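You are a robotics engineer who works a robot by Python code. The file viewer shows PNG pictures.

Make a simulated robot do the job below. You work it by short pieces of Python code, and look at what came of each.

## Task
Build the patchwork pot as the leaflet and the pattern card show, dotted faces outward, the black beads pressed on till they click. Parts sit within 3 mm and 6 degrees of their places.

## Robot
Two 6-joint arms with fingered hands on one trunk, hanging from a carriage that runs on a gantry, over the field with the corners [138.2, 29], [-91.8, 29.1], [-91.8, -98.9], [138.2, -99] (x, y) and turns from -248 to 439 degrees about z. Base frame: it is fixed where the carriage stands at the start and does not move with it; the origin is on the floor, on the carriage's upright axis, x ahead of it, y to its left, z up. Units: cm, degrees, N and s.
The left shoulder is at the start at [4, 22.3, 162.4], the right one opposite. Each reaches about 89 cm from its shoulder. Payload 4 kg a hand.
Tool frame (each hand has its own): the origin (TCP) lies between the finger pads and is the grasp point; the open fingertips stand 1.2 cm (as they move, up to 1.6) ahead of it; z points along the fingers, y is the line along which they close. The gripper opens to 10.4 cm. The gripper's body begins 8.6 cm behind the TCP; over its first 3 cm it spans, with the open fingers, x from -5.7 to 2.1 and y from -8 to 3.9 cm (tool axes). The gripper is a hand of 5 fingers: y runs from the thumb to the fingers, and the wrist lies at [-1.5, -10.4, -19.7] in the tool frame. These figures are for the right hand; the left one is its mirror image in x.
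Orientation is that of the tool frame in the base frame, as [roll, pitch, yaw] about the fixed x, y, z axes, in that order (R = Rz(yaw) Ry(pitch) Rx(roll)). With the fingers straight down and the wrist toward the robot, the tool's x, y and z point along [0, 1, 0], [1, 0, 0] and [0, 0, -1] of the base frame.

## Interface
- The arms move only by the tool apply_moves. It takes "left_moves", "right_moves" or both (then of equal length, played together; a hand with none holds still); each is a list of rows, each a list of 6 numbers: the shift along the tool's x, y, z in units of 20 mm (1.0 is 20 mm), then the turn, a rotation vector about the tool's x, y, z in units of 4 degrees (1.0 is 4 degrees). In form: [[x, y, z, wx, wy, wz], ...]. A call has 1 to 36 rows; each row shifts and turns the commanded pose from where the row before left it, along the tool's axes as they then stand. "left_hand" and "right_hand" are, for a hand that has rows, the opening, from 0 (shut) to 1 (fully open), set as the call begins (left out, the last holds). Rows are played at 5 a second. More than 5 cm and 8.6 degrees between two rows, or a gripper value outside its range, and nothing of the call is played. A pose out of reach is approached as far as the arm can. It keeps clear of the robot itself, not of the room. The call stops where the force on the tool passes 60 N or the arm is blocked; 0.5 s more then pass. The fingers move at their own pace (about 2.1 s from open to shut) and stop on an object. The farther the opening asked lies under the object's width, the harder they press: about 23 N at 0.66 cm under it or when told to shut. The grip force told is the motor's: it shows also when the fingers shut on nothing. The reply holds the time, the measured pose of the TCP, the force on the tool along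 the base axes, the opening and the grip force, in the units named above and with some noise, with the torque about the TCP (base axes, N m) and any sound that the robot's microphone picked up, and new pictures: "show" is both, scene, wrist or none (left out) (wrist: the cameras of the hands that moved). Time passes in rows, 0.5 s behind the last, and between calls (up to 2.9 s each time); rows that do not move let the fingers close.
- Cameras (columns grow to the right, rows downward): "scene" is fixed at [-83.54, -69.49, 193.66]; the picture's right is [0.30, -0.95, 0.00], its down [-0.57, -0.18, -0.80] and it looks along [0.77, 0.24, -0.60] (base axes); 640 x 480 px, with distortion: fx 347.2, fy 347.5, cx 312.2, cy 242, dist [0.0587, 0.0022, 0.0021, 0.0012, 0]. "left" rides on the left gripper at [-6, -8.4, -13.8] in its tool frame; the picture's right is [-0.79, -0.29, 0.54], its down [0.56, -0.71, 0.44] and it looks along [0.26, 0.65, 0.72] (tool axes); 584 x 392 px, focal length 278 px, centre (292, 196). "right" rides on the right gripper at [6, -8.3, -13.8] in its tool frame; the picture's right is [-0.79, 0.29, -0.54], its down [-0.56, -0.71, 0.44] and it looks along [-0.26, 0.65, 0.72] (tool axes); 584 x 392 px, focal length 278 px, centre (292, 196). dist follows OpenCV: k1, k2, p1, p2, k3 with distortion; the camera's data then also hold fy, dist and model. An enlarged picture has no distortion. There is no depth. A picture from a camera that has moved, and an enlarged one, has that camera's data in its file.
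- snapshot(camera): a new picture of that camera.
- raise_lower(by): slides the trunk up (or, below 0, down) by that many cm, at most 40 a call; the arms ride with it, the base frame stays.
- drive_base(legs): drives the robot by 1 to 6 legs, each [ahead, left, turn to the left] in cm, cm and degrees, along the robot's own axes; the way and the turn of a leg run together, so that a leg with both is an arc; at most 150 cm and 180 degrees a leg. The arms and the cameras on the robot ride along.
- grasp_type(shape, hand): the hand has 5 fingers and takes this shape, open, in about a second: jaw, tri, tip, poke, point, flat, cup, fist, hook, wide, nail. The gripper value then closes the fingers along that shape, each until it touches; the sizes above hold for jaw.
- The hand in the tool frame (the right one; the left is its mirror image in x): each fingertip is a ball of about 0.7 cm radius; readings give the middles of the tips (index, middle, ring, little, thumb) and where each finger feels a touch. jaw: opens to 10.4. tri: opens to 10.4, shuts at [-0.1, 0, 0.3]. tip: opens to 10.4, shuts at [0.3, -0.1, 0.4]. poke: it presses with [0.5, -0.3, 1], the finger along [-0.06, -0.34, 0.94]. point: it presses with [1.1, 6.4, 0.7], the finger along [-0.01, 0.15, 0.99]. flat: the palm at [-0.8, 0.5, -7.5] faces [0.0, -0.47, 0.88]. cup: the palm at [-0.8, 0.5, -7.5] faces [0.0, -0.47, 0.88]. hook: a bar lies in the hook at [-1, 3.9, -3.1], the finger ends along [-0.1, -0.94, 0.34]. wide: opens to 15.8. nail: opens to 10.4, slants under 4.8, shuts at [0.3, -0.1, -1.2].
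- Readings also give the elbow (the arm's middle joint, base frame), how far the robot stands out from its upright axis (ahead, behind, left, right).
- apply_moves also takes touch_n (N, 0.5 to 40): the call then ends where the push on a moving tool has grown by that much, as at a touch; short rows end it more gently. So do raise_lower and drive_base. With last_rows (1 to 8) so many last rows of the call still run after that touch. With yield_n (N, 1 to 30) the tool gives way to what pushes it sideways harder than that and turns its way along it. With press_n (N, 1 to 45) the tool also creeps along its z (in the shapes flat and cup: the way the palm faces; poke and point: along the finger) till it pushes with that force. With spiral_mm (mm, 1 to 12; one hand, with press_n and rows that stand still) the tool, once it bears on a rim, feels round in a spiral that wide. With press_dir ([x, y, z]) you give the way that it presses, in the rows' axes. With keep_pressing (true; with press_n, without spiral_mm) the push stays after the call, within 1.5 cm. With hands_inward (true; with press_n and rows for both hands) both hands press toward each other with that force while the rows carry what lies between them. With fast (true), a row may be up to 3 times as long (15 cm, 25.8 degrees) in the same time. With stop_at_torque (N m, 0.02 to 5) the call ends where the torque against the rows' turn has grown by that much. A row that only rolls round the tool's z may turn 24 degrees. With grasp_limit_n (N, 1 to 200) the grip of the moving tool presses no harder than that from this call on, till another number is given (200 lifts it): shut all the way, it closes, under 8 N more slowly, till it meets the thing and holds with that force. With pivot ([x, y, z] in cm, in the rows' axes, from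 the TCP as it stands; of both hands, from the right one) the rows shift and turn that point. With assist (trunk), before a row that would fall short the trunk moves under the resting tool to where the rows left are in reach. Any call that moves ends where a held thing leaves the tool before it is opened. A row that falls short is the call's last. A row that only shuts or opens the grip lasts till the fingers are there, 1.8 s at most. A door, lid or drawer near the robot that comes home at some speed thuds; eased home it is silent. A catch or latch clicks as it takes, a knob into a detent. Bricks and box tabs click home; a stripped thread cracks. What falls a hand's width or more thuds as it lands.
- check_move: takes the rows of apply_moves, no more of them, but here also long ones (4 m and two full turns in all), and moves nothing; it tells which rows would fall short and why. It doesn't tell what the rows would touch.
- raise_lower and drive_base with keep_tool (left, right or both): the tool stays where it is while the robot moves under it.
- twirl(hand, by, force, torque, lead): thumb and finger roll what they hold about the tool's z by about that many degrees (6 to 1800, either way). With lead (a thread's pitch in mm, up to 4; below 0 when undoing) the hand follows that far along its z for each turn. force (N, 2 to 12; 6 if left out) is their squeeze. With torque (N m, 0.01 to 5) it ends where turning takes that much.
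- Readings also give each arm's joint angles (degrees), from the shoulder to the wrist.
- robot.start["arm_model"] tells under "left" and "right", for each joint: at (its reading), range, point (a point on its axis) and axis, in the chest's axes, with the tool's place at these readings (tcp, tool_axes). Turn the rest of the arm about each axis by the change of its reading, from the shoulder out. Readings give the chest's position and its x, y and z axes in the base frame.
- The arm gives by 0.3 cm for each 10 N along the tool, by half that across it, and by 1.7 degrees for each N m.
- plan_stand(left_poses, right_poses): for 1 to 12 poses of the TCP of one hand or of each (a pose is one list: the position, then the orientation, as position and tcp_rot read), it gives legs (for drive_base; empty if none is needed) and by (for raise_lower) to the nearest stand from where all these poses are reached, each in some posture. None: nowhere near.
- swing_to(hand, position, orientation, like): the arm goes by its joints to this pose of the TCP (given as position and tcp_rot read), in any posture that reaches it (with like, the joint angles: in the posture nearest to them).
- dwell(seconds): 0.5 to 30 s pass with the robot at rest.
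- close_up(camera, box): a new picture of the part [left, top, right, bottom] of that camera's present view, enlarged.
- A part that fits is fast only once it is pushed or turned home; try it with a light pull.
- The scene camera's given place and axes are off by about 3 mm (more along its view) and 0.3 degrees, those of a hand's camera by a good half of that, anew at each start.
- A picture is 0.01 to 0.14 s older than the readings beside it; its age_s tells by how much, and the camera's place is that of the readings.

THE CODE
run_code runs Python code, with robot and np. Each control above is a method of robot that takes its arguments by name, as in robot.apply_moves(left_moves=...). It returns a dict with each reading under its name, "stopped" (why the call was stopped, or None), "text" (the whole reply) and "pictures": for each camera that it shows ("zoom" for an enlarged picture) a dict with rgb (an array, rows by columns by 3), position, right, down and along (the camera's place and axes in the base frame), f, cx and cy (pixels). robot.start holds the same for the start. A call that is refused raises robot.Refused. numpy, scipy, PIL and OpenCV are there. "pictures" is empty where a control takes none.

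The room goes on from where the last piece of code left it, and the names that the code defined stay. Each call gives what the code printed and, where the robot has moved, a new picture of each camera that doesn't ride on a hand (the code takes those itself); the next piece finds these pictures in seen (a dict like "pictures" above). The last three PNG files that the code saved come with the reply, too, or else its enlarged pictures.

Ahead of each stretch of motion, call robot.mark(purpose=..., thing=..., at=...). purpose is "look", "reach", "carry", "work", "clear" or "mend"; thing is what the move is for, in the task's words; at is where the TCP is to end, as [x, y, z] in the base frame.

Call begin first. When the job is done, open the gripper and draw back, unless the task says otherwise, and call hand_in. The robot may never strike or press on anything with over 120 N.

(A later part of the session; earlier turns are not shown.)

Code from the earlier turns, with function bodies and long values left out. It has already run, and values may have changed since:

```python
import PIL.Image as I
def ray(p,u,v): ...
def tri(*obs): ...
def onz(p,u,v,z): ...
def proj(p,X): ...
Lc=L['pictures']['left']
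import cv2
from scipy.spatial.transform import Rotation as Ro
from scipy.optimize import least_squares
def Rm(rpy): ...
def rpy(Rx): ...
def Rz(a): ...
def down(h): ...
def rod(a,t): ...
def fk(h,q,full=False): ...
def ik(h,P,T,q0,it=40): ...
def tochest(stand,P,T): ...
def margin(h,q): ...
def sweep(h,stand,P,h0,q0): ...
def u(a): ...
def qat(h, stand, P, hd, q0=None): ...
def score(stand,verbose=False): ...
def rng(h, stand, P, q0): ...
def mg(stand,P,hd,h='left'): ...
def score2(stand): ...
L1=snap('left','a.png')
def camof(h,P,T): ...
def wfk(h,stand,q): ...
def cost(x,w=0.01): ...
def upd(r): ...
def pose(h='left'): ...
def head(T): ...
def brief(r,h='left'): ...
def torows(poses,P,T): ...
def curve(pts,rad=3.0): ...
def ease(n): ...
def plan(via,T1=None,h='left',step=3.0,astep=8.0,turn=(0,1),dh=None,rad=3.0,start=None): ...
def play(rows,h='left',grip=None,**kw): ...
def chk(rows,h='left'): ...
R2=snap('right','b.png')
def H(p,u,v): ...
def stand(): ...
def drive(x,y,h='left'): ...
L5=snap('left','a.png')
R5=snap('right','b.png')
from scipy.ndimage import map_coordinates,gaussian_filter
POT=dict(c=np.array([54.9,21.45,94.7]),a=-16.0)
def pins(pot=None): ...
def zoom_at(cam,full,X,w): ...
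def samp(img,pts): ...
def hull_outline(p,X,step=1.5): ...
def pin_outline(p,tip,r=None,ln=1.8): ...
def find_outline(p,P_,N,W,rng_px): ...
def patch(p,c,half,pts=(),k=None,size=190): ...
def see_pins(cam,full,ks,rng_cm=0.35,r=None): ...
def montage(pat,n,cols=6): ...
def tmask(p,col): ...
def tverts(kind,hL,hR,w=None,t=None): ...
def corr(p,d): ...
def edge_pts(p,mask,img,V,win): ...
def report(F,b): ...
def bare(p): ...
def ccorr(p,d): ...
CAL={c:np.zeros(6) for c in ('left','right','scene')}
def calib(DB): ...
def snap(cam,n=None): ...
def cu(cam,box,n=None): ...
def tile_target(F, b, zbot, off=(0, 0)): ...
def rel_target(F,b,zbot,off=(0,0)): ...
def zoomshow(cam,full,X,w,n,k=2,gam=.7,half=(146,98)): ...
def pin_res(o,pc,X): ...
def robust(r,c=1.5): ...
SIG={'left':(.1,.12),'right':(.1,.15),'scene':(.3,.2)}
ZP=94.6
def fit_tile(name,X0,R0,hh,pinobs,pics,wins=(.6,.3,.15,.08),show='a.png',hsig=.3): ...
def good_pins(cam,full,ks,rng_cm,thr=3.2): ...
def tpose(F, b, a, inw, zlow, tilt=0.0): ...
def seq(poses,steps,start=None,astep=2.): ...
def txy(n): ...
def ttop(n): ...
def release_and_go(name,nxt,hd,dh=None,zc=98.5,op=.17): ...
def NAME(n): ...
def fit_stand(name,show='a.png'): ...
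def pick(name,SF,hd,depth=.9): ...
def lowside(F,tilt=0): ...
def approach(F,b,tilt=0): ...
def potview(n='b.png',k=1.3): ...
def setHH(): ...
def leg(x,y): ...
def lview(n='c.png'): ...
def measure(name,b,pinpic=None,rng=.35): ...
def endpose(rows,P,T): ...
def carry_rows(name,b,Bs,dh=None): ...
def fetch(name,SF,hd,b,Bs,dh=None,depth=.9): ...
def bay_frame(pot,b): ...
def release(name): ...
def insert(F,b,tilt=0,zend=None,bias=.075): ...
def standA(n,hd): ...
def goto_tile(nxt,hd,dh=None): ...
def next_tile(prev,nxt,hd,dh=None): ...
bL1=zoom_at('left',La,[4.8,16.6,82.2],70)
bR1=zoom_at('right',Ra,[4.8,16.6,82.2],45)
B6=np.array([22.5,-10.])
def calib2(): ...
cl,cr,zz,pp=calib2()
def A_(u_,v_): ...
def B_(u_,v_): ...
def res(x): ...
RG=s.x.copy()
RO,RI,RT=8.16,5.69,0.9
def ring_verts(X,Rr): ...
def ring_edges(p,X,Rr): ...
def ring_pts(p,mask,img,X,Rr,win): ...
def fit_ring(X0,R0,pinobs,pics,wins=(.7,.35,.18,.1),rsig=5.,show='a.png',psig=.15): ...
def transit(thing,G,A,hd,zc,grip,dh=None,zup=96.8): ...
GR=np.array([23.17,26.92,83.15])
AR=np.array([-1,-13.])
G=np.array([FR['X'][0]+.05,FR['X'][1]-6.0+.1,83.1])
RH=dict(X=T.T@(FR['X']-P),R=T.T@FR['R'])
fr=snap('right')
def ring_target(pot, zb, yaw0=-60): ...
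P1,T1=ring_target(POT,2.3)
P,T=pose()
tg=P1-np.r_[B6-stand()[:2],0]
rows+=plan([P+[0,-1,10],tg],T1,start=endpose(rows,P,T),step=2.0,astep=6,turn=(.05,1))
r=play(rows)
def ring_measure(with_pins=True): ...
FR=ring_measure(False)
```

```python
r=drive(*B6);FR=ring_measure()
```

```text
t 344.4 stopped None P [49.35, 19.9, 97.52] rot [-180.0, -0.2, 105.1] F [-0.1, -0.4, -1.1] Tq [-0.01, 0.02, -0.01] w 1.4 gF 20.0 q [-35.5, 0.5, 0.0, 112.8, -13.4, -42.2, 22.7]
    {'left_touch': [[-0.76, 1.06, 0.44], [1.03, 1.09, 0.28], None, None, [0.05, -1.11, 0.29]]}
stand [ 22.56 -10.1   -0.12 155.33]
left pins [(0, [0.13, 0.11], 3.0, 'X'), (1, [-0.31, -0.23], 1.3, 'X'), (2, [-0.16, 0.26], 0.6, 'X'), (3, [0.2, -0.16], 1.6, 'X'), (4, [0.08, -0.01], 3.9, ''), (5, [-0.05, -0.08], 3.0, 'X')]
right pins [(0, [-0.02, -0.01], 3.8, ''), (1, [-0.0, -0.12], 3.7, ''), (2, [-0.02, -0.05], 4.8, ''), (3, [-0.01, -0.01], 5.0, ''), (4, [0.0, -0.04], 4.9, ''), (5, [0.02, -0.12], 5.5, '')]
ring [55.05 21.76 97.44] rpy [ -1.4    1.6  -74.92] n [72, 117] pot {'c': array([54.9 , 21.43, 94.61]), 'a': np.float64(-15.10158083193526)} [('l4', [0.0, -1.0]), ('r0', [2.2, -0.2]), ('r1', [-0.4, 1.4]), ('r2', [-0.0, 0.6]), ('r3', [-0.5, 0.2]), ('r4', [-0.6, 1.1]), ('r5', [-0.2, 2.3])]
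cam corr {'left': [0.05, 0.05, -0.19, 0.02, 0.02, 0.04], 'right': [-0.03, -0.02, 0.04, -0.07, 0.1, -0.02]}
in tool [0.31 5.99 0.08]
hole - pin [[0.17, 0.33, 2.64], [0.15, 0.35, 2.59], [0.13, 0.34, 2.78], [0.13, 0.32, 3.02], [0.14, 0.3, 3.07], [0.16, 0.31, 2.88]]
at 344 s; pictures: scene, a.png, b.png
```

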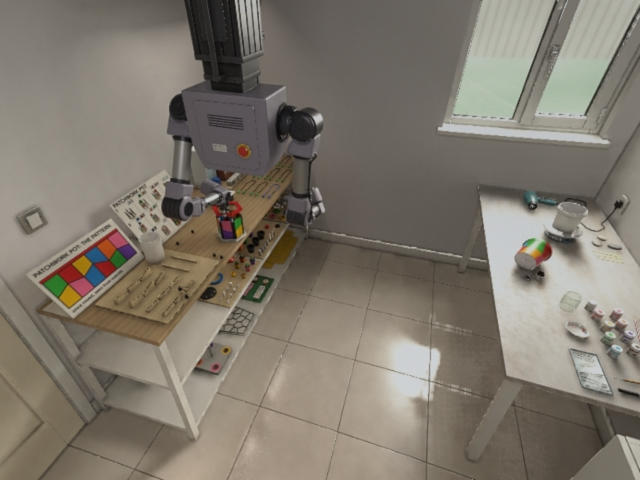

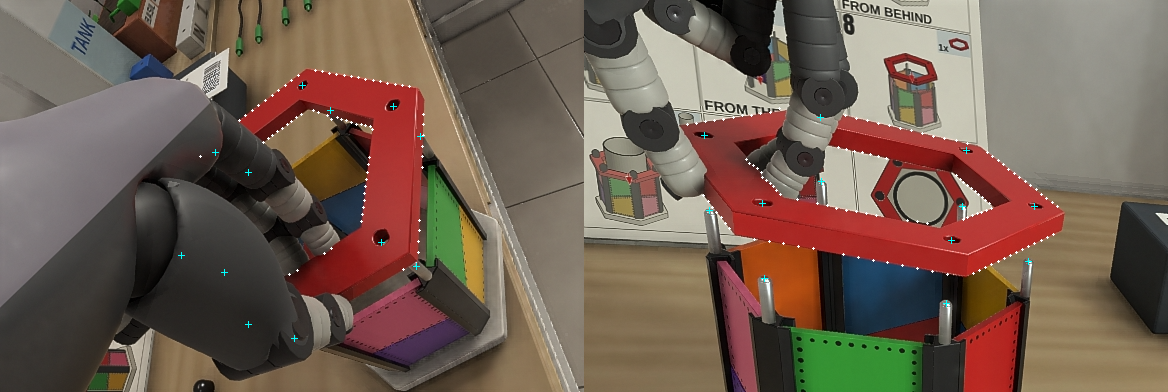

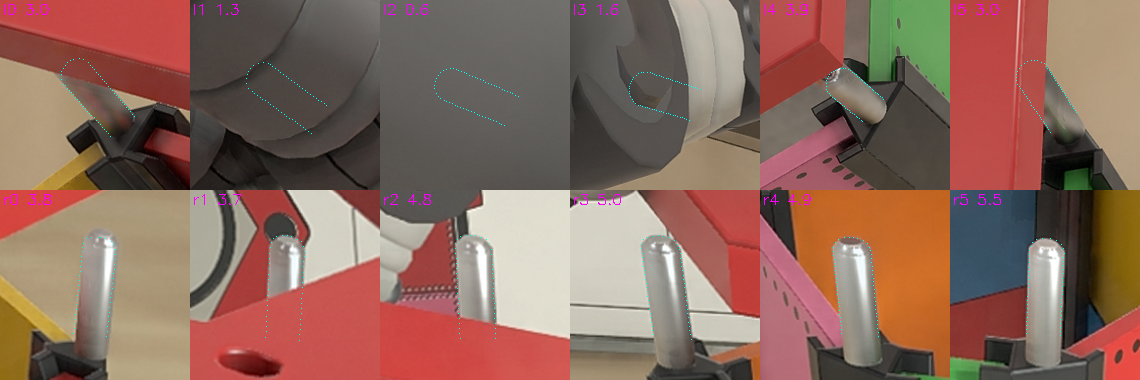

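```python
def see_holes(cam,full,X,Rr,rng_cm=.4):
    out=[];pat=[];an=np.linspace(0,2*np.pi,40,endpoint=False)
    for k in range(6):
        c=X+Rr@(6.8*u(60*k));uv=proj(full,c)
        if not(10<uv[0]<574 and 10<uv[1]<382): continue
        p=zoom_at(cam,full,c,96);s=p['f']/((c-p['position'])@p['along']);circ=c+(.36*np.c_[np.cos(an),np.sin(an),0*an])@Rr.T
        P_,N,Z=hull_outline(p,circ);sh,sc,md=find_outline(p,P_,N,Z[:,1],int(rng_cm*s))
        q=proj(p,c)+sh;ring_=proj(p,c+(.6*np.c_[np.cos(an),np.sin(an),0*an])@Rr.T)+sh;red=samp(tmask(p,'red')[...,None],ring_).mean()
        ok=sc>2.2 and red>.8
        a=patch(p,q,1.0*s,(P_+sh)[::3]);cv2.putText(a,'%s%d %.1f %s'%(cam[0],k,sc,'' if ok else 'X'),(2,14),0,.5,(255,255,0),1);pat.append(a)
        if ok: out.append(dict(cam=cam,k=k,p=bare(p),uv=q,sh=sh/s))
    return out,pat
def ring_points(rng_cm=.4,usepins=None):
    P,T=pose();X0=P+T@RH['X'];R0=T@RH['R'];ho=[];po=[];pat=[];pat2=[]
    for cam in ('left','right'):
        full=snap(cam);o,pt=see_holes(cam,full,X0,R0,rng_cm);ho+=o;pat+=pt
        g,pt=good_pins(cam,full,range(6) if usepins is None else usepins[cam],.3);po+=g;pat2+=pt
    cams=['left','right']
    def un(x): return dict(c=POT['c']+x[:3],a=POT['a']+x[3]),X0+x[4:7],Ro.from_rotvec(np.radians(x[7:10])).as_matrix()@R0,{c:x[10+6*i:16+6*i] for i,c in enumerate(cams)}
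    def hres(o,X,Rr,dc): return proj(corr(o['p'],dc[o['cam']]),X+Rr@(6.8*u(60*o['k'])))-o['uv']
    def res(x,c):
        pot,X,Rr,dc=un(x);pp=pins(pot);r=[robust(pin_res(o,corr(o['p'],dc[o['cam']]),pp[o['k']]),c) for o in po]+[robust(hres(o,X,Rr,dc)/(1.5 if o['cam']=='left' else .8),c) for o in ho]
        pri=[x[:2]/.08,[(pot['c'][2]-ZP)/.03],[x[3]/.3],x[4:7]/.8,x[7:10]/5]
        for c_ in cams: pri+=[dc[c_][:3]/.08,dc[c_][3:]/.1]
        return np.concatenate(r+pri)
    x=np.zeros(22)
    for c in (10,2): x=least_squares(res,x,args=(c,)).x
    pot,X,Rr,dc=un(x);holes=np.array([X+Rr@(6.8*u(60*k)-[0,0,RT]) for k in range(6)]);pp=pins(pot)
    print('ring',X,rpy(Rr),'pot',pot,'\nhole res',[(o['cam'][0]+str(o['k']),hres(o,X,Rr,dc).round(1).tolist()) for o in ho],'\npin res',[(o['cam'][0]+str(o['k']),pin_res(o,corr(o['p'],dc[o['cam']]),pp[o['k']]).round(1).tolist()) for o in po],{c:dc[c].round(2).tolist() for c in cams})
    print('hole bottom - pin',[(h-pp[np.argmin(np.linalg.norm(pp[:,:2]-h[:2],axis=1))]).round(2).tolist() for h in holes])
    RH.update(X=T.T@(X-P),R=T.T@Rr);montage(pat+pat2,'a.png',6);print('in tool',RH['X'])
    return dict(pot=pot,X=X,R=Rr)
FR=ring_points(usepins=dict(left=[4],right=[0,3,4,5]))
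```

```text
left pins [(4, [0.08, -0.01], 3.9, '')]
right pins [(0, [-0.02, -0.01], 3.8, ''), (3, [-0.01, -0.01], 5.0, ''), (4, [0.01, -0.04], 5.0, ''), (5, [0.02, -0.11], 5.5, '')]
ring [55.09 21.75 97.53] [ -1.55   1.43 -74.74] pot {'c': array([54.94, 21.48, 94.61]), 'a': np.float64(-15.037833279299937)} 
hole res [('l0', [2.1, 1.8]), ('l1', [-2.3, -0.0]), ('l5', [2.1, 13.9]), ('r0', [-0.1, -0.6]), ('r1', [-0.7, 0.1]), ('r2', [0.0, 0.1]), ('r4', [1.1, -0.1]), ('r5', [0.8, -0.7])] 
pin res [('l4', [0.1, -1.2]), ('r0', [1.2, 0.4]), ('r3', [-0.8, 0.9]), ('r4', [-0.5, 1.7]), ('r5', [-0.3, 2.7])] {'left': [0.03, 0.05, -0.1, 0.06, -0.03, 0.03], 'right': [-0.01, -0.02, 0.05, -0.02, 0.06, -0.03]}
hole bottom - pin [[0.16, 0.3, 1.85], [0.13, 0.33, 1.78], [0.1, 0.32, 1.95], [0.09, 0.28, 2.19], [0.12, 0.25, 2.27], [0.15, 0.26, 2.1]]
in tool [ 0.29  6.02 -0.01]
at 344 s; pictures: a.png
```

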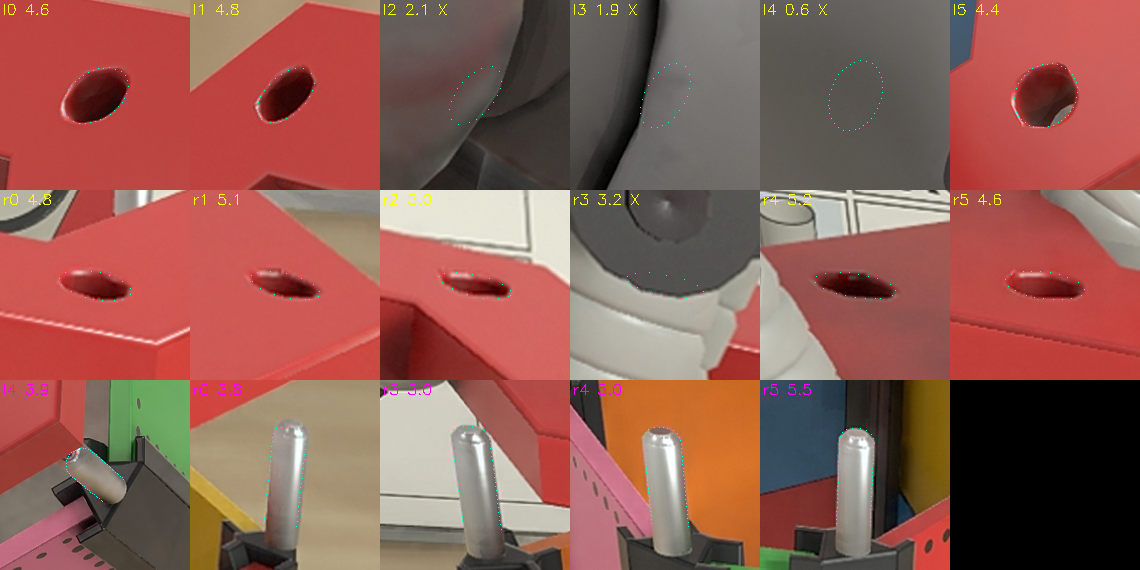

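```python
def ring_solve(ho,po,X0,R0,cs=.08,c=10):
    cams=['left','right']
    def un(x): return dict(c=POT['c']+x[:3],a=POT['a']+x[3]),X0+x[4:7],Ro.from_rotvec(np.radians(x[7:10])).as_matrix()@R0,{c:x[10+6*i:16+6*i] for i,c in enumerate(cams)}
    def hres(o,X,Rr,dc): return proj(corr(o['p'],dc[o['cam']]),X+Rr@(6.8*u(60*o['k'])))-o['uv']
    def res(x):
        pot,X,Rr,dc=un(x);pp=pins(pot);r=[robust(pin_res(o,corr(o['p'],dc[o['cam']]),pp[o['k']]),c) for o in po]+[robust(hres(o,X,Rr,dc)/(1.5 if o['cam']=='left' else .8),c) for o in ho]
        pri=[x[:2]/.08,[(pot['c'][2]-ZP)/.03],[x[3]/.3],x[4:7]/.8,x[7:10]/5]
        for c_ in cams: pri+=[dc[c_][:3]/cs,dc[c_][3:]/(cs*1.3)]
        return np.concatenate(r+pri)
    x=least_squares(res,np.zeros(22)).x
    pot,X,Rr,dc=un(x);holes=np.array([X+Rr@(6.8*u(60*k)-[0,0,RT]) for k in range(6)]);pp=pins(pot)
    print('ring',X,rpy(Rr),'pot',pot,'\nhole res',[(o['cam'][0]+str(o['k']),hres(o,X,Rr,dc).round(1).tolist()) for o in ho],'\npin res',[(o['cam'][0]+str(o['k']),pin_res(o,corr(o['p'],dc[o['cam']]),pp[o['k']]).round(1).tolist()) for o in po],{c:dc[c].round(2).tolist() for c in cams})
    print('hole bottom - pin',[(h-pp[np.argmin(np.linalg.norm(pp[:,:2]-h[:2],axis=1))]).round(2).tolist() for h in holes])
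    return dict(pot=pot,X=X,R=Rr)
def ring_obs(usepins,rng_cm=.4):
    P,T=pose();X0=P+T@RH['X'];R0=T@RH['R'];ho=[];po=[];pat=[];pat2=[]
    for cam in ('left','right'):
        full=snap(cam);o,pt=see_holes(cam,full,X0,R0,rng_cm);ho+=o;pat+=pt
        g,pt=good_pins(cam,full,usepins[cam],.3);po+=g;pat2+=pt
    montage(pat+pat2,'a.png',6);return ho,po,X0,R0
ho,po,X0,R0=ring_obs(dict(left=[4],right=[0,3,4,5]))
for cs in (.08,.3,1.): FR_=ring_solve(ho,po,X0,R0,cs)
```

```text
left pins [(4, [0.08, -0.01], 4.0, '')]
right pins [(0, [-0.02, -0.01], 3.8, ''), (3, [-0.01, -0.01], 5.1, ''), (4, [0.01, -0.04], 5.1, ''), (5, [0.02, -0.12], 5.5, '')]
ring [55.11 21.75 97.55] [ -1.79   1.5  -74.66] pot {'c': array([54.95, 21.48, 94.6 ]), 'a': np.float64(-15.100605927986498)} 
hole res [('l0', [0.9, -0.6]), ('l1', [-1.2, 0.3]), ('l5', [3.1, 6.7]), ('r0', [0.8, -0.7]), ('r1', [-0.5, 0.4]), ('r2', [-0.4, 0.2]), ('r4', [1.1, -0.6]), ('r5', [1.7, -1.2])] 
pin res [('l4', [0.5, -2.3]), ('r0', [0.8, 0.4]), ('r3', [-0.9, 1.6]), ('r4', [-1.1, 2.2]), ('r5', [-1.0, 3.0])] {'left': [-0.01, 0.05, -0.1, 0.05, -0.15, 0.05], 'right': [0.02, -0.03, 0.07, -0.0, 0.22, -0.06]}
hole bottom - pin [[0.18, 0.3, 1.87], [0.14, 0.34, 1.78], [0.09, 0.32, 1.95], [0.08, 0.26, 2.23], [0.12, 0.23, 2.32], [0.17, 0.24, 2.14]]
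ring [55.13 21.77 97.5 ] [ -2.06   1.62 -74.73] pot {'c': array([54.95, 21.49, 94.6 ]), 'a': np.float64(-15.093950519225487)} 
hole res [('l0', [1.9, -2.4]), ('l1', [-0.4, 1.8]), ('l5', [0.8, 4.1]), ('r0', [0.2, -0.4]), ('r1', [-0.8, 0.1]), ('r2', [-0.4, -0.3]), ('r4', [1.1, -0.3]), ('r5', [1.3, -0.6])] 
pin res [('l4', [0.2, -1.4]), ('r0', [0.9, -1.1]), ('r3', [-0.8, 1.5]), ('r4', [-0.7, 2.0]), ('r5', [-0.7, 2.0])] {'left': [-0.08, 0.17, -0.37, -0.04, -0.67, -0.12], 'right': [0.12, -0.01, 0.08, -0.04, 0.6, -0.07]}
hole bottom - pin [[0.18, 0.31, 1.8], [0.15, 0.34, 1.69], [0.11, 0.33, 1.88], [0.1, 0.28, 2.19], [0.14, 0.25, 2.3], [0.18, 0.26, 2.11]]
ring [55.13 21.8  97.48] [ -1.89   1.62 -74.83] pot {'c': array([54.96, 21.5 , 94.6 ]), 'a': np.float64(-15.140171923130124)} 
hole res [('l0', [2.9, -2.6]), ('l1', [-0.9, 2.5]), ('l5', [0.1, 2.6]), ('r0', [-0.2, -0.4]), ('r1', [-0.9, 0.0]), ('r2', [-0.3, -0.4]), ('r4', [1.2, -0.1]), ('r5', [1.1, -0.4])] 
pin res [('l4', [0.1, -1.1]), ('r0', [1.1, -1.0]), ('r3', [-0.9, 1.0]), ('r4', [-0.6, 1.5]), ('r5', [-0.4, 1.8])] {'left': [-0.22, 0.36, -0.57, -0.43, -1.34, -0.34], 'right': [0.05, 0.0, 0.04, -0.01, 0.47, -0.13]}
hole bottom - pin [[0.17, 0.33, 1.78], [0.14, 0.36, 1.69], [0.11, 0.35, 1.88], [0.11, 0.31, 2.17], [0.14, 0.28, 2.27], [0.17, 0.29, 2.07]]
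at 344 s; pictures: a.png
```

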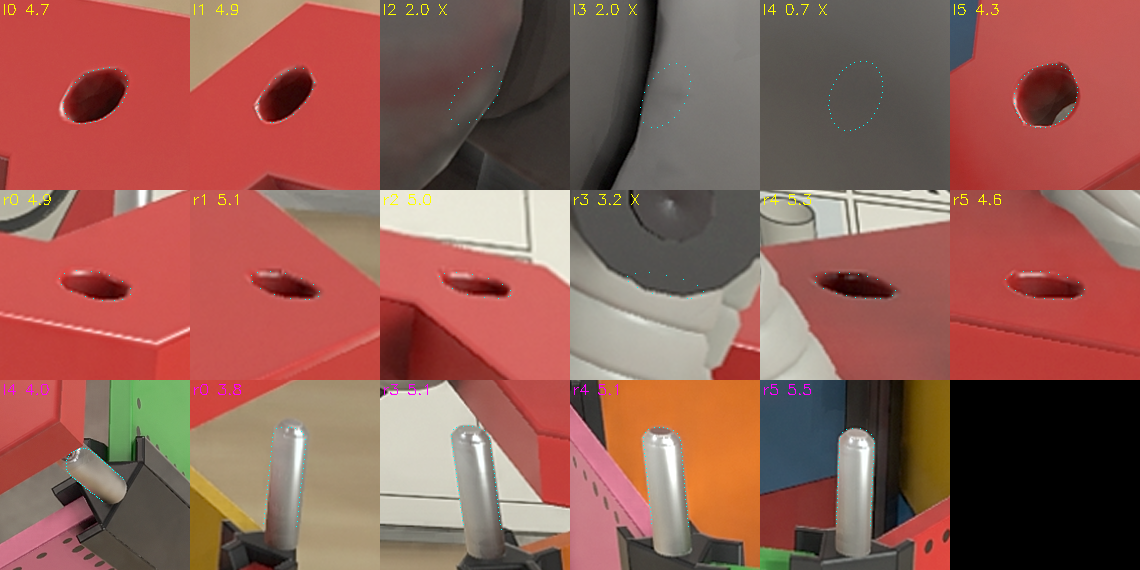

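```python
FR=ring_solve(ho,po,X0,R0,.15);P,T=pose();RH.update(X=T.T@(FR['X']-P),R=T.T@FR['R'])
r=play(seq([ring_target(FR['pot'],.35)],[.4],astep=1),touch_n=3)
ho,po,X0,R0=ring_obs(dict(left=[4,5],right=[0,3,4,5]));FR=ring_solve(ho,po,X0,R0,.15)
fr=snap('right');zoomshow('right',fr,POT['c'],170,'b.png',2,.85);zoomshow('left',snap('left'),pins()[4],120,'c.png',1.3,.85);
```

```text
ring [55.12 21.75 97.53] [ -1.97   1.56 -74.69] pot {'c': array([54.94, 21.48, 94.61]), 'a': np.float64(-15.103252701714467)} 
hole res [('l0', [1.3, -1.6]), ('l1', [-0.5, 0.9]), ('l5', [1.8, 5.5]), ('r0', [0.6, -0.5]), ('r1', [-0.7, 0.2]), ('r2', [-0.4, -0.1]), ('r4', [1.0, -0.5]), ('r5', [1.6, -0.9])] 
pin res [('l4', [0.4, -1.8]), ('r0', [0.8, -0.4]), ('r3', [-0.8, 1.6]), ('r4', [-0.9, 2.2]), ('r5', [-0.9, 2.5])] {'left': [-0.03, 0.08, -0.22, 0.06, -0.34, -0.0], 'right': [0.07, -0.02, 0.09, -0.03, 0.44, -0.08]}
hole bottom - pin [[0.18, 0.3, 1.84], [0.15, 0.34, 1.73], [0.1, 0.33, 1.91], [0.09, 0.27, 2.21], [0.13, 0.23, 2.32], [0.18, 0.25, 2.13]]
t 346.6 stopped None P [48.96, 19.71, 95.82] rot [178.1, 1.4, 104.5] F [-0.1, -0.1, -0.7] Tq [0.03, 0.03, -0.01] w 1.4 gF 20.1 q [-36.2, 0.8, 0.0, 108.5, -13.7, -35.0, 24.4]
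    {'left_touch': [[-0.67, 1.07, 0.4], [0.92, 1.08, 0.24], None, None, [-0.05, -1.08, 0.25]], "left joints allow a turn about the tool's z of": [150.0, -40.0]}
left pins [(4, [-0.14, -0.05], 1.9, 'X'), (5, [-0.29, -0.29], 1.3, 'X')]
right pins [(0, [0.05, 0.3], 2.5, 'X'), (3, [-0.31, 0.19], 2.0, 'X'), (4, [0.13, 0.3], 3.3, 'X'), (5, [0.07, 0.3], 4.0, 'X')]
ring [54.87 21.42 95.78] [  0.5    0.03 -75.18] pot {'c': array([54.95, 21.5 , 94.6 ]), 'a': np.float64(-15.172743773436988)} 
hole res [('l0', [-0.8, 0.4]), ('l1', [0.1, -0.6]), ('l5', [0.6, 0.0]), ('r0', [0.1, 0.1]), ('r1', [0.0, 0.3]), ('r2', [-0.2, -0.2]), ('r4', [0.2, 0.2]), ('r5', [-0.2, -0.3])] 
pin res [] {'left': [0.01, -0.02, 0.01, 0.01, -0.1, 0.03], 'right': [-0.02, 0.03, 0.0, -0.01, 0.1, -0.02]}
hole bottom - pin [[-0.08, -0.08, 0.28], [-0.08, -0.08, 0.33], [-0.08, -0.08, 0.33], [-0.08, -0.08, 0.28], [-0.08, -0.08, 0.23], [-0.08, -0.08, 0.23]]
at 347 s; pictures: scene, a.png, b.png, c.png
```

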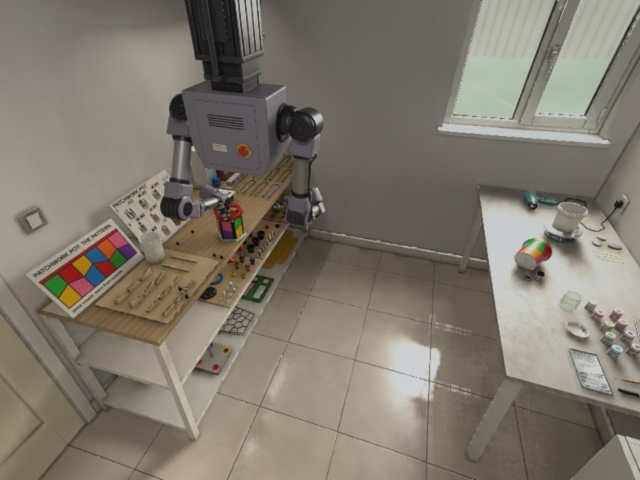

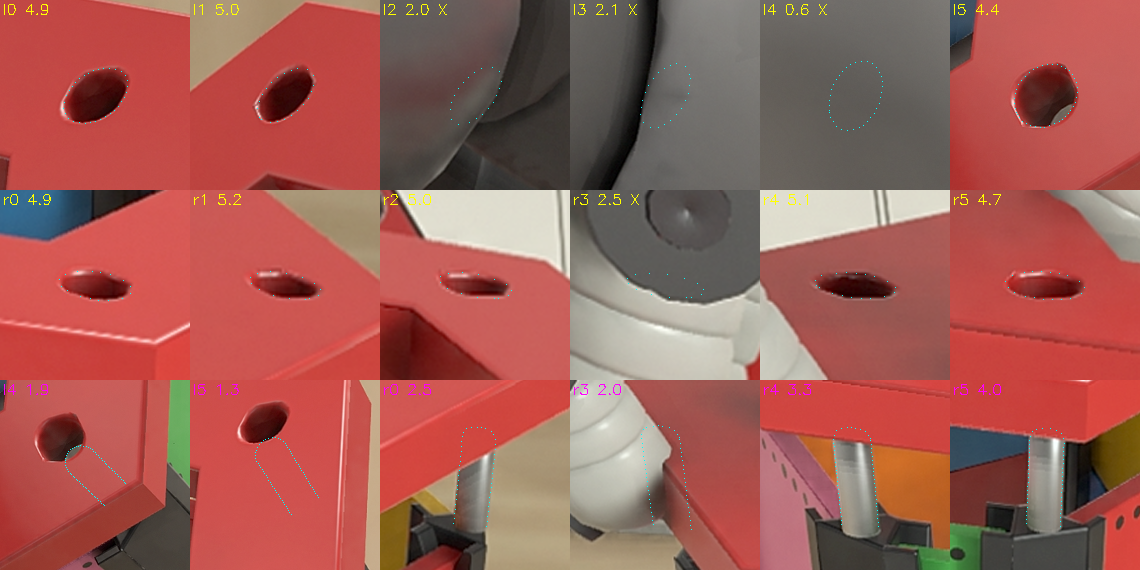

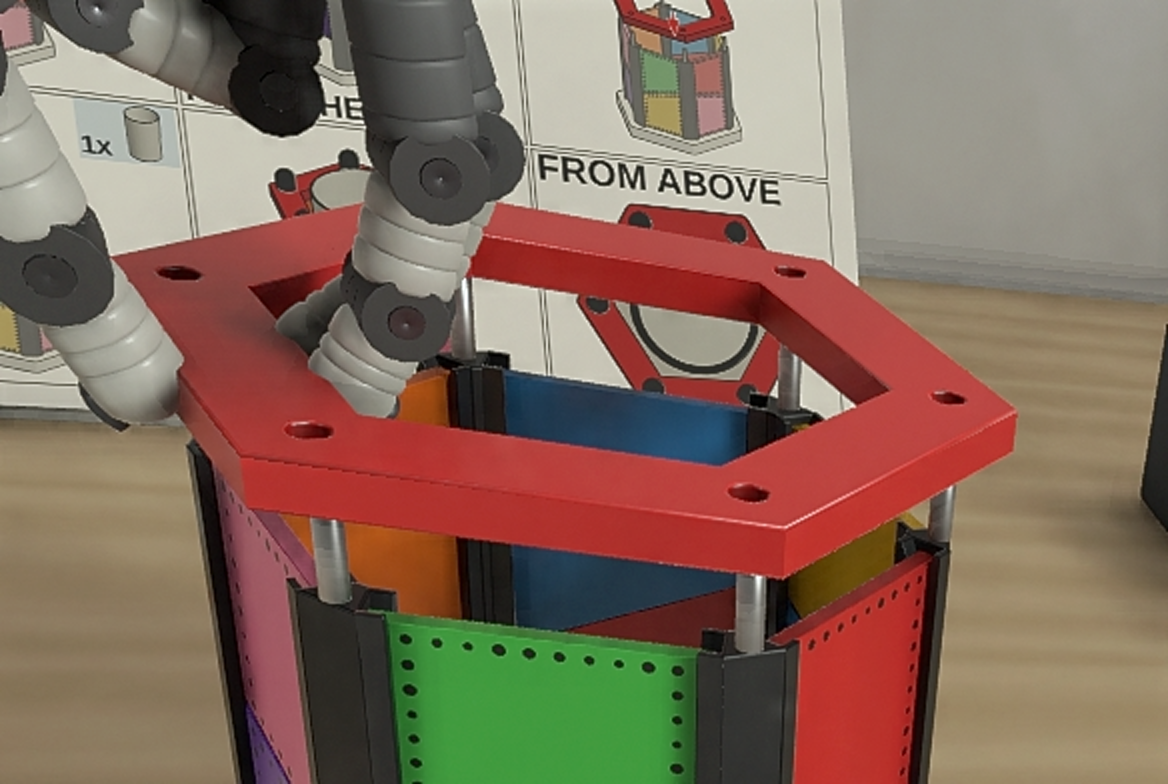

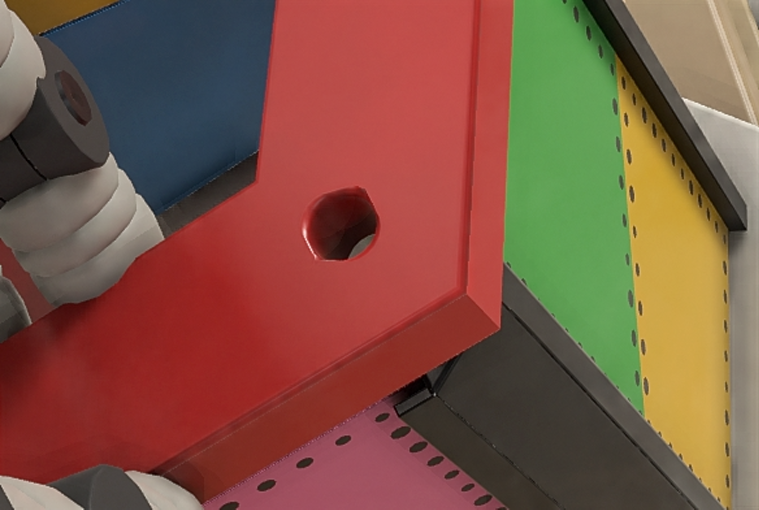

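```python
po,_=see_pins('right',snap('right'),[0,4,5],.3)
_pr=pin_res
def pin_res(o,pc,X):
    e=_pr(o,pc,X)
    if o.get('lat'): e[1]=0
    return e
for o in po: o['lat']=True
FR=ring_solve(ho,po,X0,R0,.08,2);P,T=pose();RH.update(X=T.T@(FR['X']-P),R=T.T@FR['R'])
ps=[ring_target(FR['pot'],.15),ring_target(FR['pot'],-1.85)];print(ps[0][0]-P,ps[1][0])
r=play(seq(ps,[.2,.3],astep=1),touch_n=3.5)
fr=snap('right');zoomshow('right',fr,POT['c'],170,'b.png',1.6,.85);zoomshow('left',snap('left'),pins()[4],120,'c.png',1,.85);
```

```text
ring [54.85 21.41 95.76] [  0.53   0.02 -75.17] pot {'c': array([54.99, 21.53, 94.6 ]), 'a': np.float64(-15.207899170448373)} 
hole res [('l0', [-0.9, 0.5]), ('l1', [-0.2, -0.8]), ('l5', [1.1, 0.0]), ('r0', [-0.0, 0.1]), ('r1', [-0.1, 0.4]), ('r2', [-0.2, -0.2]), ('r4', [0.4, 0.1]), ('r5', [-0.1, -0.4])] 
pin res [('r0', [-0.0, 0.0]), ('r4', [-0.3, 0.0]), ('r5', [0.3, 0.0])] {'left': [-0.0, -0.03, 0.01, -0.0, -0.04, 0.02], 'right': [-0.03, 0.0, -0.01, -0.02, 0.06, 0.01]}
hole bottom - pin [[-0.13, -0.12, 0.26], [-0.14, -0.12, 0.31], [-0.14, -0.12, 0.32], [-0.14, -0.12, 0.26], [-0.14, -0.13, 0.21], [-0.13, -0.12, 0.2]]
[ 0.14  0.13 -0.05] [49.1  19.84 93.77]
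t 348.5 stopped None P [49.24, 19.75, 93.64] rot [178.7, 1.5, 104.5] F [-0.1, -0.3, 0.1] Tq [-0.04, 0.04, 0.0] w 1.41 gF 20.2 q [-34.5, 1.2, 0.0, 103.8, -14.1, -32.6, 25.6]
    {'left_touch': [[-0.74, 1.15, 0.46], [0.99, 1.13, 0.33], None, None, [-0.02, -1.09, 0.26]], "left joints allow a turn about the tool's z of": [160.0, -50.0]}
at 349 s; pictures: scene, b.png, c.png
```

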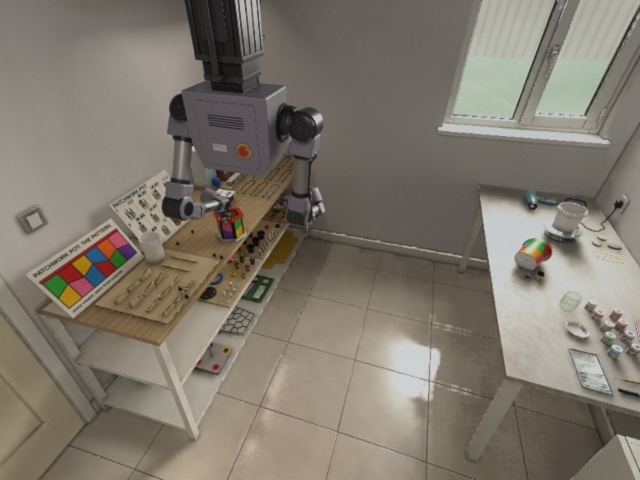

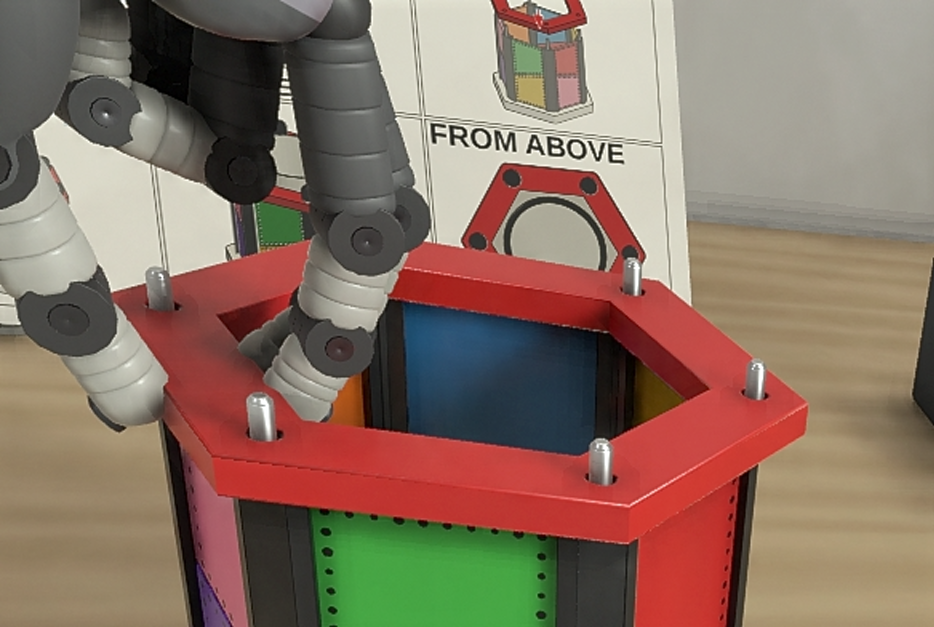

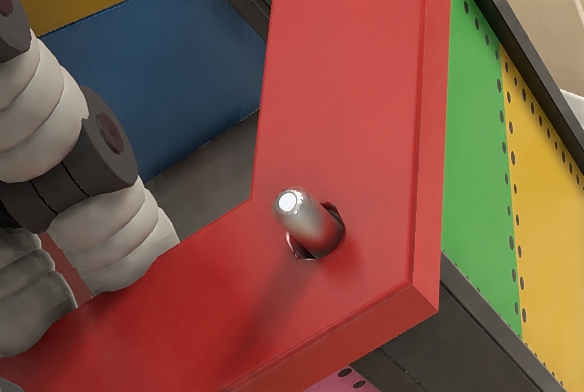

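```python
def bead_pts(X,Rb,sh):
    r_,hc,Ht=sh;an=np.linspace(0,2*np.pi,36,endpoint=False);prof=[(r_-.03,0),(r_,.03),(r_,hc)]+[(r_*np.cos(t),hc+(Ht-hc)*np.sin(t)) for t in np.linspace(.15,1.5,9)]
    return X+np.concatenate([np.c_[a*np.cos(an),a*np.sin(an),np.full(36,z)] for a,z in prof])@Rb.T
def gray(p): return gaussian_filter(np.asarray(p['rgb']).astype(float).max(2),.8)
def bead_edges(p,g,X,Rb,sh,win,dark=75):
    P_,N,Z=hull_outline(p,bead_pts(X,Rb,sh),4.0);out=[];ts=np.arange(-win-4,win+4.01,.5);Hh,W=g.shape
    k=np.linspace(0,len(P_)-1,min(len(P_),90)).astype(int)
    for c,n in zip(P_[k],N[k]):
        if not(win+6<c[0]<W-win-6 and win+6<c[1]<Hh-win-6): continue
        v=samp(g[...,None],c+ts[:,None]*n)[:,0];d=np.gradient(v)*2;d[:8]=0;d[-8:]=0
        ok=[i for i in range(8,len(ts)-8) if d[i]>4 and d[i]>=d[i-1] and d[i]>=d[i+1] and v[i-8:i-3].mean()<dark and v[i+4:i+8].mean()>v[i-8:i-4].mean()+14]
        if not ok: continue
        i=max(ok,key=lambda i:d[i]*np.exp(-.5*(ts[i]/win)**2));w=np.maximum(d[i-3:i+4]-.5*d[i],0)
        out.append((*(c+n*(w*ts[i-3:i+4]).sum()/w.sum()),*n))
    return np.array(out).reshape(-1,4)
def bead_res(p,e,X,Rb,sh):
    uv=proj(p,bead_pts(X,Rb,sh));return (uv@e[:,2:].T).max(0)-(e[:,:2]*e[:,2:]).sum(1)
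def blob(p,X,rad=1.6):
    g=gray(p);c=proj(p,X);s=p['f']/((X-p['position'])@p['along']);m=(g<58).astype('uint8');m=cv2.morphologyEx(m,cv2.MORPH_CLOSE,np.ones((5,5),'uint8'))
    k=max(3,int(.5*s));m=cv2.morphologyEx(m,cv2.MORPH_CLOSE,cv2.getStructuringElement(cv2.MORPH_ELLIPSE,(k,k)));m=cv2.morphologyEx(m,cv2.MORPH_OPEN,cv2.getStructuringElement(cv2.MORPH_ELLIPSE,(k,k)))
    n,lab,st_,cen=cv2.connectedComponentsWithStats(m);cand=[i for i in range(1,n) if .8*s*s<st_[i,4]<5*s*s]
    if not cand: return None
    i=min(cand,key=lambda i:np.linalg.norm(cen[i]-c));return cen[i]+.5
def show_bead(ps,Es,X,Rb,sh,n,extra=None,half=2.0,size=380):
    pat=[]
    for p,e in zip(ps,Es):
        c=proj(p,X+[0,0,.5]);s=p['f']/((X-p['position'])@p['along']);P_,N,Z=hull_outline(p,bead_pts(X,Rb,sh),3.0)
        a=patch(p,c,half*s,P_,size=size);k=size/(2*half*s)
        for q in e: cv2.circle(a,tuple(np.round((q[:2]-c+half*s)*k).astype(int).tolist()),1,(255,255,0),-1)
        if extra is not None:
            for q in proj(p,extra): cv2.drawMarker(a,tuple(np.round((q-c+half*s)*k).astype(int).tolist()),(0,255,0),cv2.MARKER_CROSS,9,1)
        pat.append(a)
    if n: montage(pat,n,len(pat))
    return pat
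ps=[ccorr(bL1,cl),ccorr(bR1,cr)];X,_=tri(*[(p,*blob(p,np.array([4.8,16.6,82.2]))) for p in ps]);print(X,_)
x=np.r_[X-[0,0,.85],.8,1.0,1.8,0,0];gs=[gray(p) for p in ps]
for win in (20,10,5):
    Es=[bead_edges(p,g,x[:3],np.eye(3),x[3:6],win,95) for p,g in zip(ps,gs)]
    x=least_squares(lambda x:np.r_[robust(bead_res(ps[0],Es[0],x[:3],np.eye(3),x[3:6]),2),robust(bead_res(ps[1],Es[1],x[:3]+[x[6],0,x[7]],np.eye(3),x[3:6]),2),x[6:]/.05],x).x
print(x);BS=x[3:6].copy();show_bead(ps,Es,x[:3],np.eye(3),BS,'a.png',half=1.5);B5=x[:3].copy()
fl=snap('left');fr=snap('right');I.fromarray(np.hstack([fl['rgb'],fr['rgb']])).save('b.png')
```

```text
[ 4.59 16.62 81.49] [0.03, 0.03]
[ 4.63 16.57 80.91  0.78  1.    1.79  0.01 -0.06]
at 349 s; pictures: a.png, b.png
```

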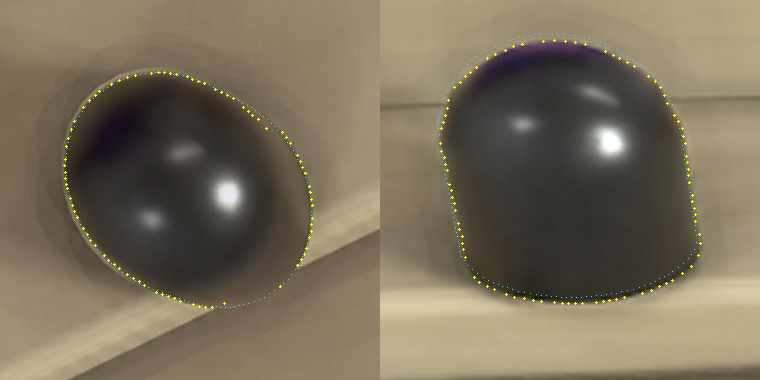

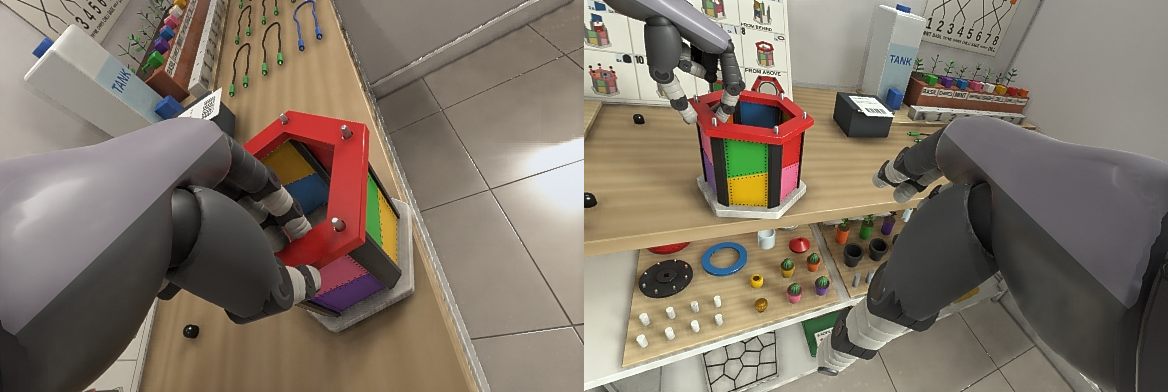

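```python
fs=snap('scene')
guess=dict(b1=[49.6,43,81.2],b2=[37.8,44.4,81.2],b3=[35,21,81.2],b4=[35,16.6,81.2],b6=[8.3,23,81.7])
old=[ccorr(Lc,CAL['left']),ccorr(L1,CAL['left']),ccorr(L5,CAL['left']),ccorr(R5,CAL['right']),ccorr(R2,CAL['right']),fl,fr]
BP={}
for n,gx in guess.items():
    gx=np.array(gx,float);ob=[]
    for p in old:
        c=proj(p,gx)
        if 8<c[0]<576 and 8<c[1]<384 and (gx-p['position'])@p['along']>0:
            g=gray(p);s=p['f']/((gx-p['position'])@p['along']);yy,xx=np.mgrid[:392,:584];near=np.hypot(xx+.5-c[0],yy+.5-c[1])<1.7*s
            m=near&(g<70);ring_=(np.hypot(xx+.5-c[0],yy+.5-c[1])<2.1*s)&~near
            if m.sum()>1.0*s*s and (g[ring_]<70).mean()<.03:
                m=cv2.morphologyEx(m.astype('uint8'),cv2.MORPH_CLOSE,np.ones((5,5),'uint8'))>0;ob.append((p,xx[m].mean()+.5,yy[m].mean()+.5))
    if len(ob)>1: X,e=tri(*ob);print(n,X,e);BP[n]=X
BP['b5']=B5+[0,0,.85]
for s in [(22.5,-10,0,155.4),(18,-6,0,155.4),(14,-8,0,155.4)]:
    print(s)
    for n in ('b1','b2','b3','b4'): print('  ',n,[(hd,round(mg(s,BP[n],hd)),round(mg(s,BP[n]+[0,0,15],hd))) for hd in (-60,-30,0,30,60,90)])
    print('   pins',[[round(mg(s,p+[0,0,3],hd)) for hd in (0,20)] for p in pins()])
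```

```text
b1 [49.92 43.15 80.92] [0.1, 0.16, 0.1]
b2 [38.09 44.63 80.74] [0.08, 0.14, 0.16]
b3 [35.18 20.98 80.65] [0.13, 0.12, 0.03, 0.13]
b4 [34.72 16.5  80.67] [0.13, 0.12, 0.05, 0.15]
(22.5, -10, 0, 155.4)
   b1 [(-60, -10, 50), (-30, -10, 36), (0, 47, 29), (30, -10, 31), (60, 42, 37), (90, 38, 40)]
   b2 [(-60, -10, 30), (-30, -10, 18), (0, 36, -10), (30, -10, 10), (60, 41, 16), (90, 41, 25)]
   b3 [(-60, 36, 14), (-30, 30, 10), (0, 28, 9), (30, 29, 11), (60, 21, 15), (90, 17, 10)]
   b4 [(-60, 36, 15), (-30, 31, 10), (0, 22, 9), (30, 25, 11), (60, 17, 6), (90, 12, 2)]
   pins [[28, 22], [41, 34], [35, 36], [27, 29], [22, 15], [19, 12]]
(18, -6, 0, 155.4)
   b1 [(-60, -10, 53), (-30, -10, 43), (0, 49, 38), (30, 41, 39), (60, 37, 45), (90, 34, 37)]
   b2 [(-60, -10, 31), (-30, 41, 19), (0, 44, 16), (30, -10, 18), (60, 41, 24), (90, 37, 34)]
   b3 [(-60, 37, 23), (-30, 33, 18), (0, 23, 16), (30, 24, 13), (60, 16, 7), (90, 12, 3)]
   b4 [(-60, 36, 24), (-30, 30, 18), (0, -10, 12), (30, 19, 4), (60, 12, -10), (90, 8, -10)]
   pins [[21, 15], [32, 26], [37, 30], [28, 20], [13, 7], [11, 6]]
(14, -8, 0, 155.4)
   b1 [(-60, -10, 46), (-30, -10, 53), (0, 35, 46), (30, 32, 47), (60, 28, 46), (90, 13, 39)]
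   b2 [(-60, -10, 42), (-30, -10, 28), (0, 52, 23), (30, -10, 25), (60, 42, 31), (90, 38, 41)]
   b3 [(-60, 39, 29), (-30, 35, 24), (0, 25, 22), (30, 25, 17), (60, 18, 11), (90, 15, 7)]
   b4 [(-60, 33, 27), (-30, 29, 24), (0, 20, 17), (30, 20, 8), (60, 13, 2), (90, 10, -10)]
   pins [[24, 19], [34, 29], [40, 33], [32, 25], [18, 12], [16, 11]]
at 349 s; pictures: none, as the robot has not moved
```

```python
BS=np.array([.79,1.0,1.8])
BEAD={n:np.r_[BP[n][:2],79.88] for n in ('b1','b2','b3','b4')};BEAD['b5']=B5.copy();BEAD['b6']=np.array([8.3,22.9,80.88])
def fit_bead_table(n):
    X0=BEAD[n].copy();ps=[]
    for cam,w in (('left',96),('right',96)):
        full=snap(cam);c=proj(full,X0+[0,0,.9])
        if 12<c[0]<572 and 12<c[1]<380:
            p=zoom_at(cam,full,X0+[0,0,.9],w);b=blob(p,X0+[0,0,.85]);s=p['f']/((X0-p['position'])@p['along'])
            if b is not None and np.linalg.norm(b-proj(p,X0+[0,0,.85]))<.9*s:
                ps.append(p)
                if cam=='left': X0=onz(p,*b,X0[2]+.85)-[0,0,.85]
    gs=[gray(p) for p in ps];x=np.r_[X0,0,0,0]
    for win in (.3,.15,.07):
        Es=[bead_edges(p,g,x[:3]+(x[3:] if i else 0),np.eye(3),BS,max(3,win*p['f']/((X0-p['position'])@p['along'])),95) for i,(p,g) in enumerate(zip(ps,gs))]
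        x=least_squares(lambda x:np.concatenate([robust(bead_res(p,e,x[:3]+(x[3:] if i else 0),np.eye(3),BS),1.5)*.3 for i,(p,e) in enumerate(zip(ps,Es))]+[x[3:]/.1,[(x[2]-BEAD[n][2])/.06]]),x).x
    show_bead(ps,Es,x[:3],np.eye(3),BS,'a.png',size=300);print(n,x,[len(e) for e in Es]);return x[:3]
def grasp_pose(X,hd):
    T=down(hd);return X+[0,0,1.3]-T@[.12,-.05,0],T
def to_bead(n,hd,grip=.27,via=None,hov=5.0):
    P,T=pose();G,T1=grasp_pose(BEAD[n],hd);robot.mark(purpose='reach',thing='black bead',at=[float(v) for v in G])
    rows=plan([np.r_[P[:2],97.2]],T,step=1.5)[:-1];st=endpose(rows,P,T)
    rows+=plan([np.r_[P[:2],98.3]]+(via or [])+[np.r_[G[:2],97.5],G+[0,0,hov]],T1,start=st,step=2.8,rad=4,turn=(.03,.75))
    c=robot.check_move(left_moves=rows[:36]);print(len(rows),c['text'][:400].split('left fingertips')[0])
    if 'every row is in reach' not in c['text']: return None
    r=play(rows,grip=grip)
    return None if r['stopped'] else fit_bead_table(n)
P,T=pose();robot.mark(purpose='clear',thing='red ring',at=[float(P[0]),float(P[1]),97.0])
r=play([[0]*6]*2,grip=.31);print(r.get('left_touch'))
XB=to_bead('b3',-30,grip=.31);potview('b.png',1.0);
```

```text
t 350.1 stopped None P [49.24, 19.75, 93.67] rot [178.6, 1.5, 104.5] F [0.3, 0.1, -0.2] Tq [-0.01, -0.01, 0.01] w 3.25 gF 0.0 q [-34.5, 1.2, 0.0, 103.8, -14.1, -32.5, 25.6]
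    {'left_mean force': [-0.01, -0.08, -0.01], 'right_mean force': [0.07, 0.01, -0.12], "left joints allow a turn about the tool's z of": [160.0, -50.0]}
None
14 every row is in reach

t 353.3 stopped None P [35.03, 20.74, 86.23] rot [179.9, 0.1, 59.9] F [-0.4, 0.5, 0.3] Tq [-0.04, 0.0, 0.01] w 3.25 gF 0.1 q [-44.7, 18.2, 0.0, 98.3, 56.8, -24.7, -60.0]
    {"left joints allow a turn about the tool's z of": [140.0, -20.0]}
b3 [35.19 20.97 79.94  0.    0.    0.  ] [85]
at 353 s; pictures: scene, a.png, b.png
```

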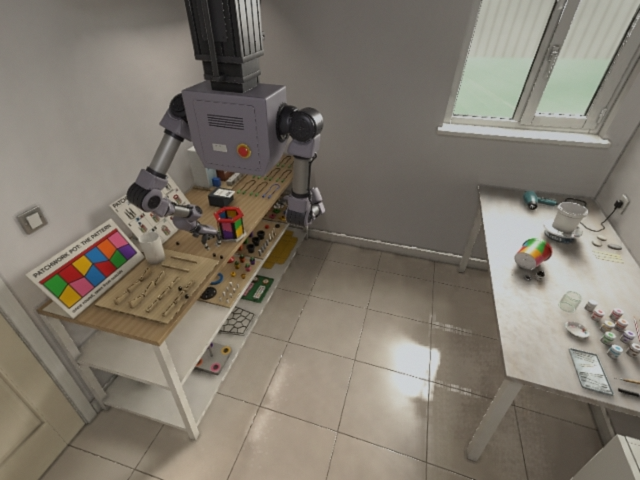

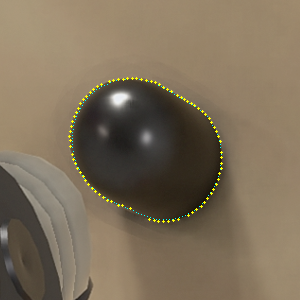

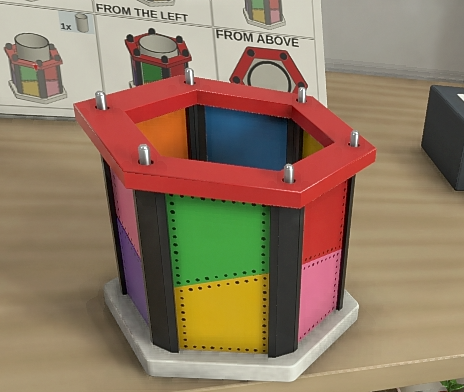

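```python
def grip_bead(X,hd,grip=None):
    G,T=grasp_pose(X,hd)
    r=play(seq([(G+[0,0,2.2],T),(G,T)],[.5,.45]),grip=grip,touch_n=2.5)
    if r['stopped']:
        P,T=pose();print('touched at',P[2]-X[2]);play(torows([(P+[0,0,.12],T)],P,T))
    r=play([[0]*6]*2,grip=0.0,grasp_limit_n=200);print(r['left_fingertips'])
    P,T=pose();HB.clear();HB.update(X=T.T@(X-P),R=T.T@np.eye(3));print('bead in tool',HB['X'])
    t=r.get('left_touch');return t is not None and t[0] is not None and t[1] is not None and t[4] is not None
HB={}
ok=grip_bead(XB,-30,.25);print(ok)
zoomshow('left',snap('left'),XB+[0,0,.9],100,'c.png',1.3,.7);zoomshow('scene',snap('scene'),XB+[0,0,1.5],60,'b.png',1.2,.7);
```

```text
t 356.3 stopped stopped in row 11 (left hand): the force on the tool changed by as much as was asked; the commanded pose now lies on the row's line, as far along as the tool got P [35.11, 21.04, 81.24] rot [-179.8, -0.2, 59.9] F [0.2, -1.0, 0.7] Tq [-0.03, 0.0, 0.02] w 2.65 gF 0.1 q [-37.3, 16.3, 0.0, 85.4, 67.7, -23.9, -74.2]
    {'left_touch': [[-1.12, 2.12, 1.21], None, None, None, None], "left joints allow a turn about the tool's z of": [140.0, -20.0], 'stopped in row 11 (left hand)': "the force on the tool changed by as much as was asked; the commanded pose now lies on the row's line, as far along as the tool got"}
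touched at 1.3023526339869562
t 356.8 stopped None P [35.17, 20.94, 81.35] rot [-179.7, -0.2, 59.9] F [-0.2, 0.4, -0.8] Tq [-0.02, 0.03, 0.0] w 2.65 gF 0.1 q [-37.5, 16.3, 0.0, 85.7, 67.3, -23.9, -73.7]
    {"left joints allow a turn about the tool's z of": [140.0, -20.0]}
t 358.5 stopped None P [35.17, 20.94, 81.34] rot [-179.7, -0.2, 59.9] F [-0.5, -0.1, 0.4] Tq [0.03, 0.01, 0.01] w 0.0 gF 23.1 q [-37.5, 16.3, 0.0, 85.7, 67.3, -23.9, -73.7]
    {'left_mean force': [-0.06, -0.04, -0.2], 'right_mean force': [-0.17, -0.08, 0.01], "left joints allow a turn about the tool's z of": [140.0, -20.0]}
[[-0.6, 0.32, 0.41], [1.01, -0.07, 0.24], [2.65, -0.69, -5.74], [4.22, -1.0, -6.44], [0.05, -0.33, 0.18]]
bead in tool [0.03 0.01 1.4 ]
False
at 359 s; pictures: scene, c.png, b.png
```

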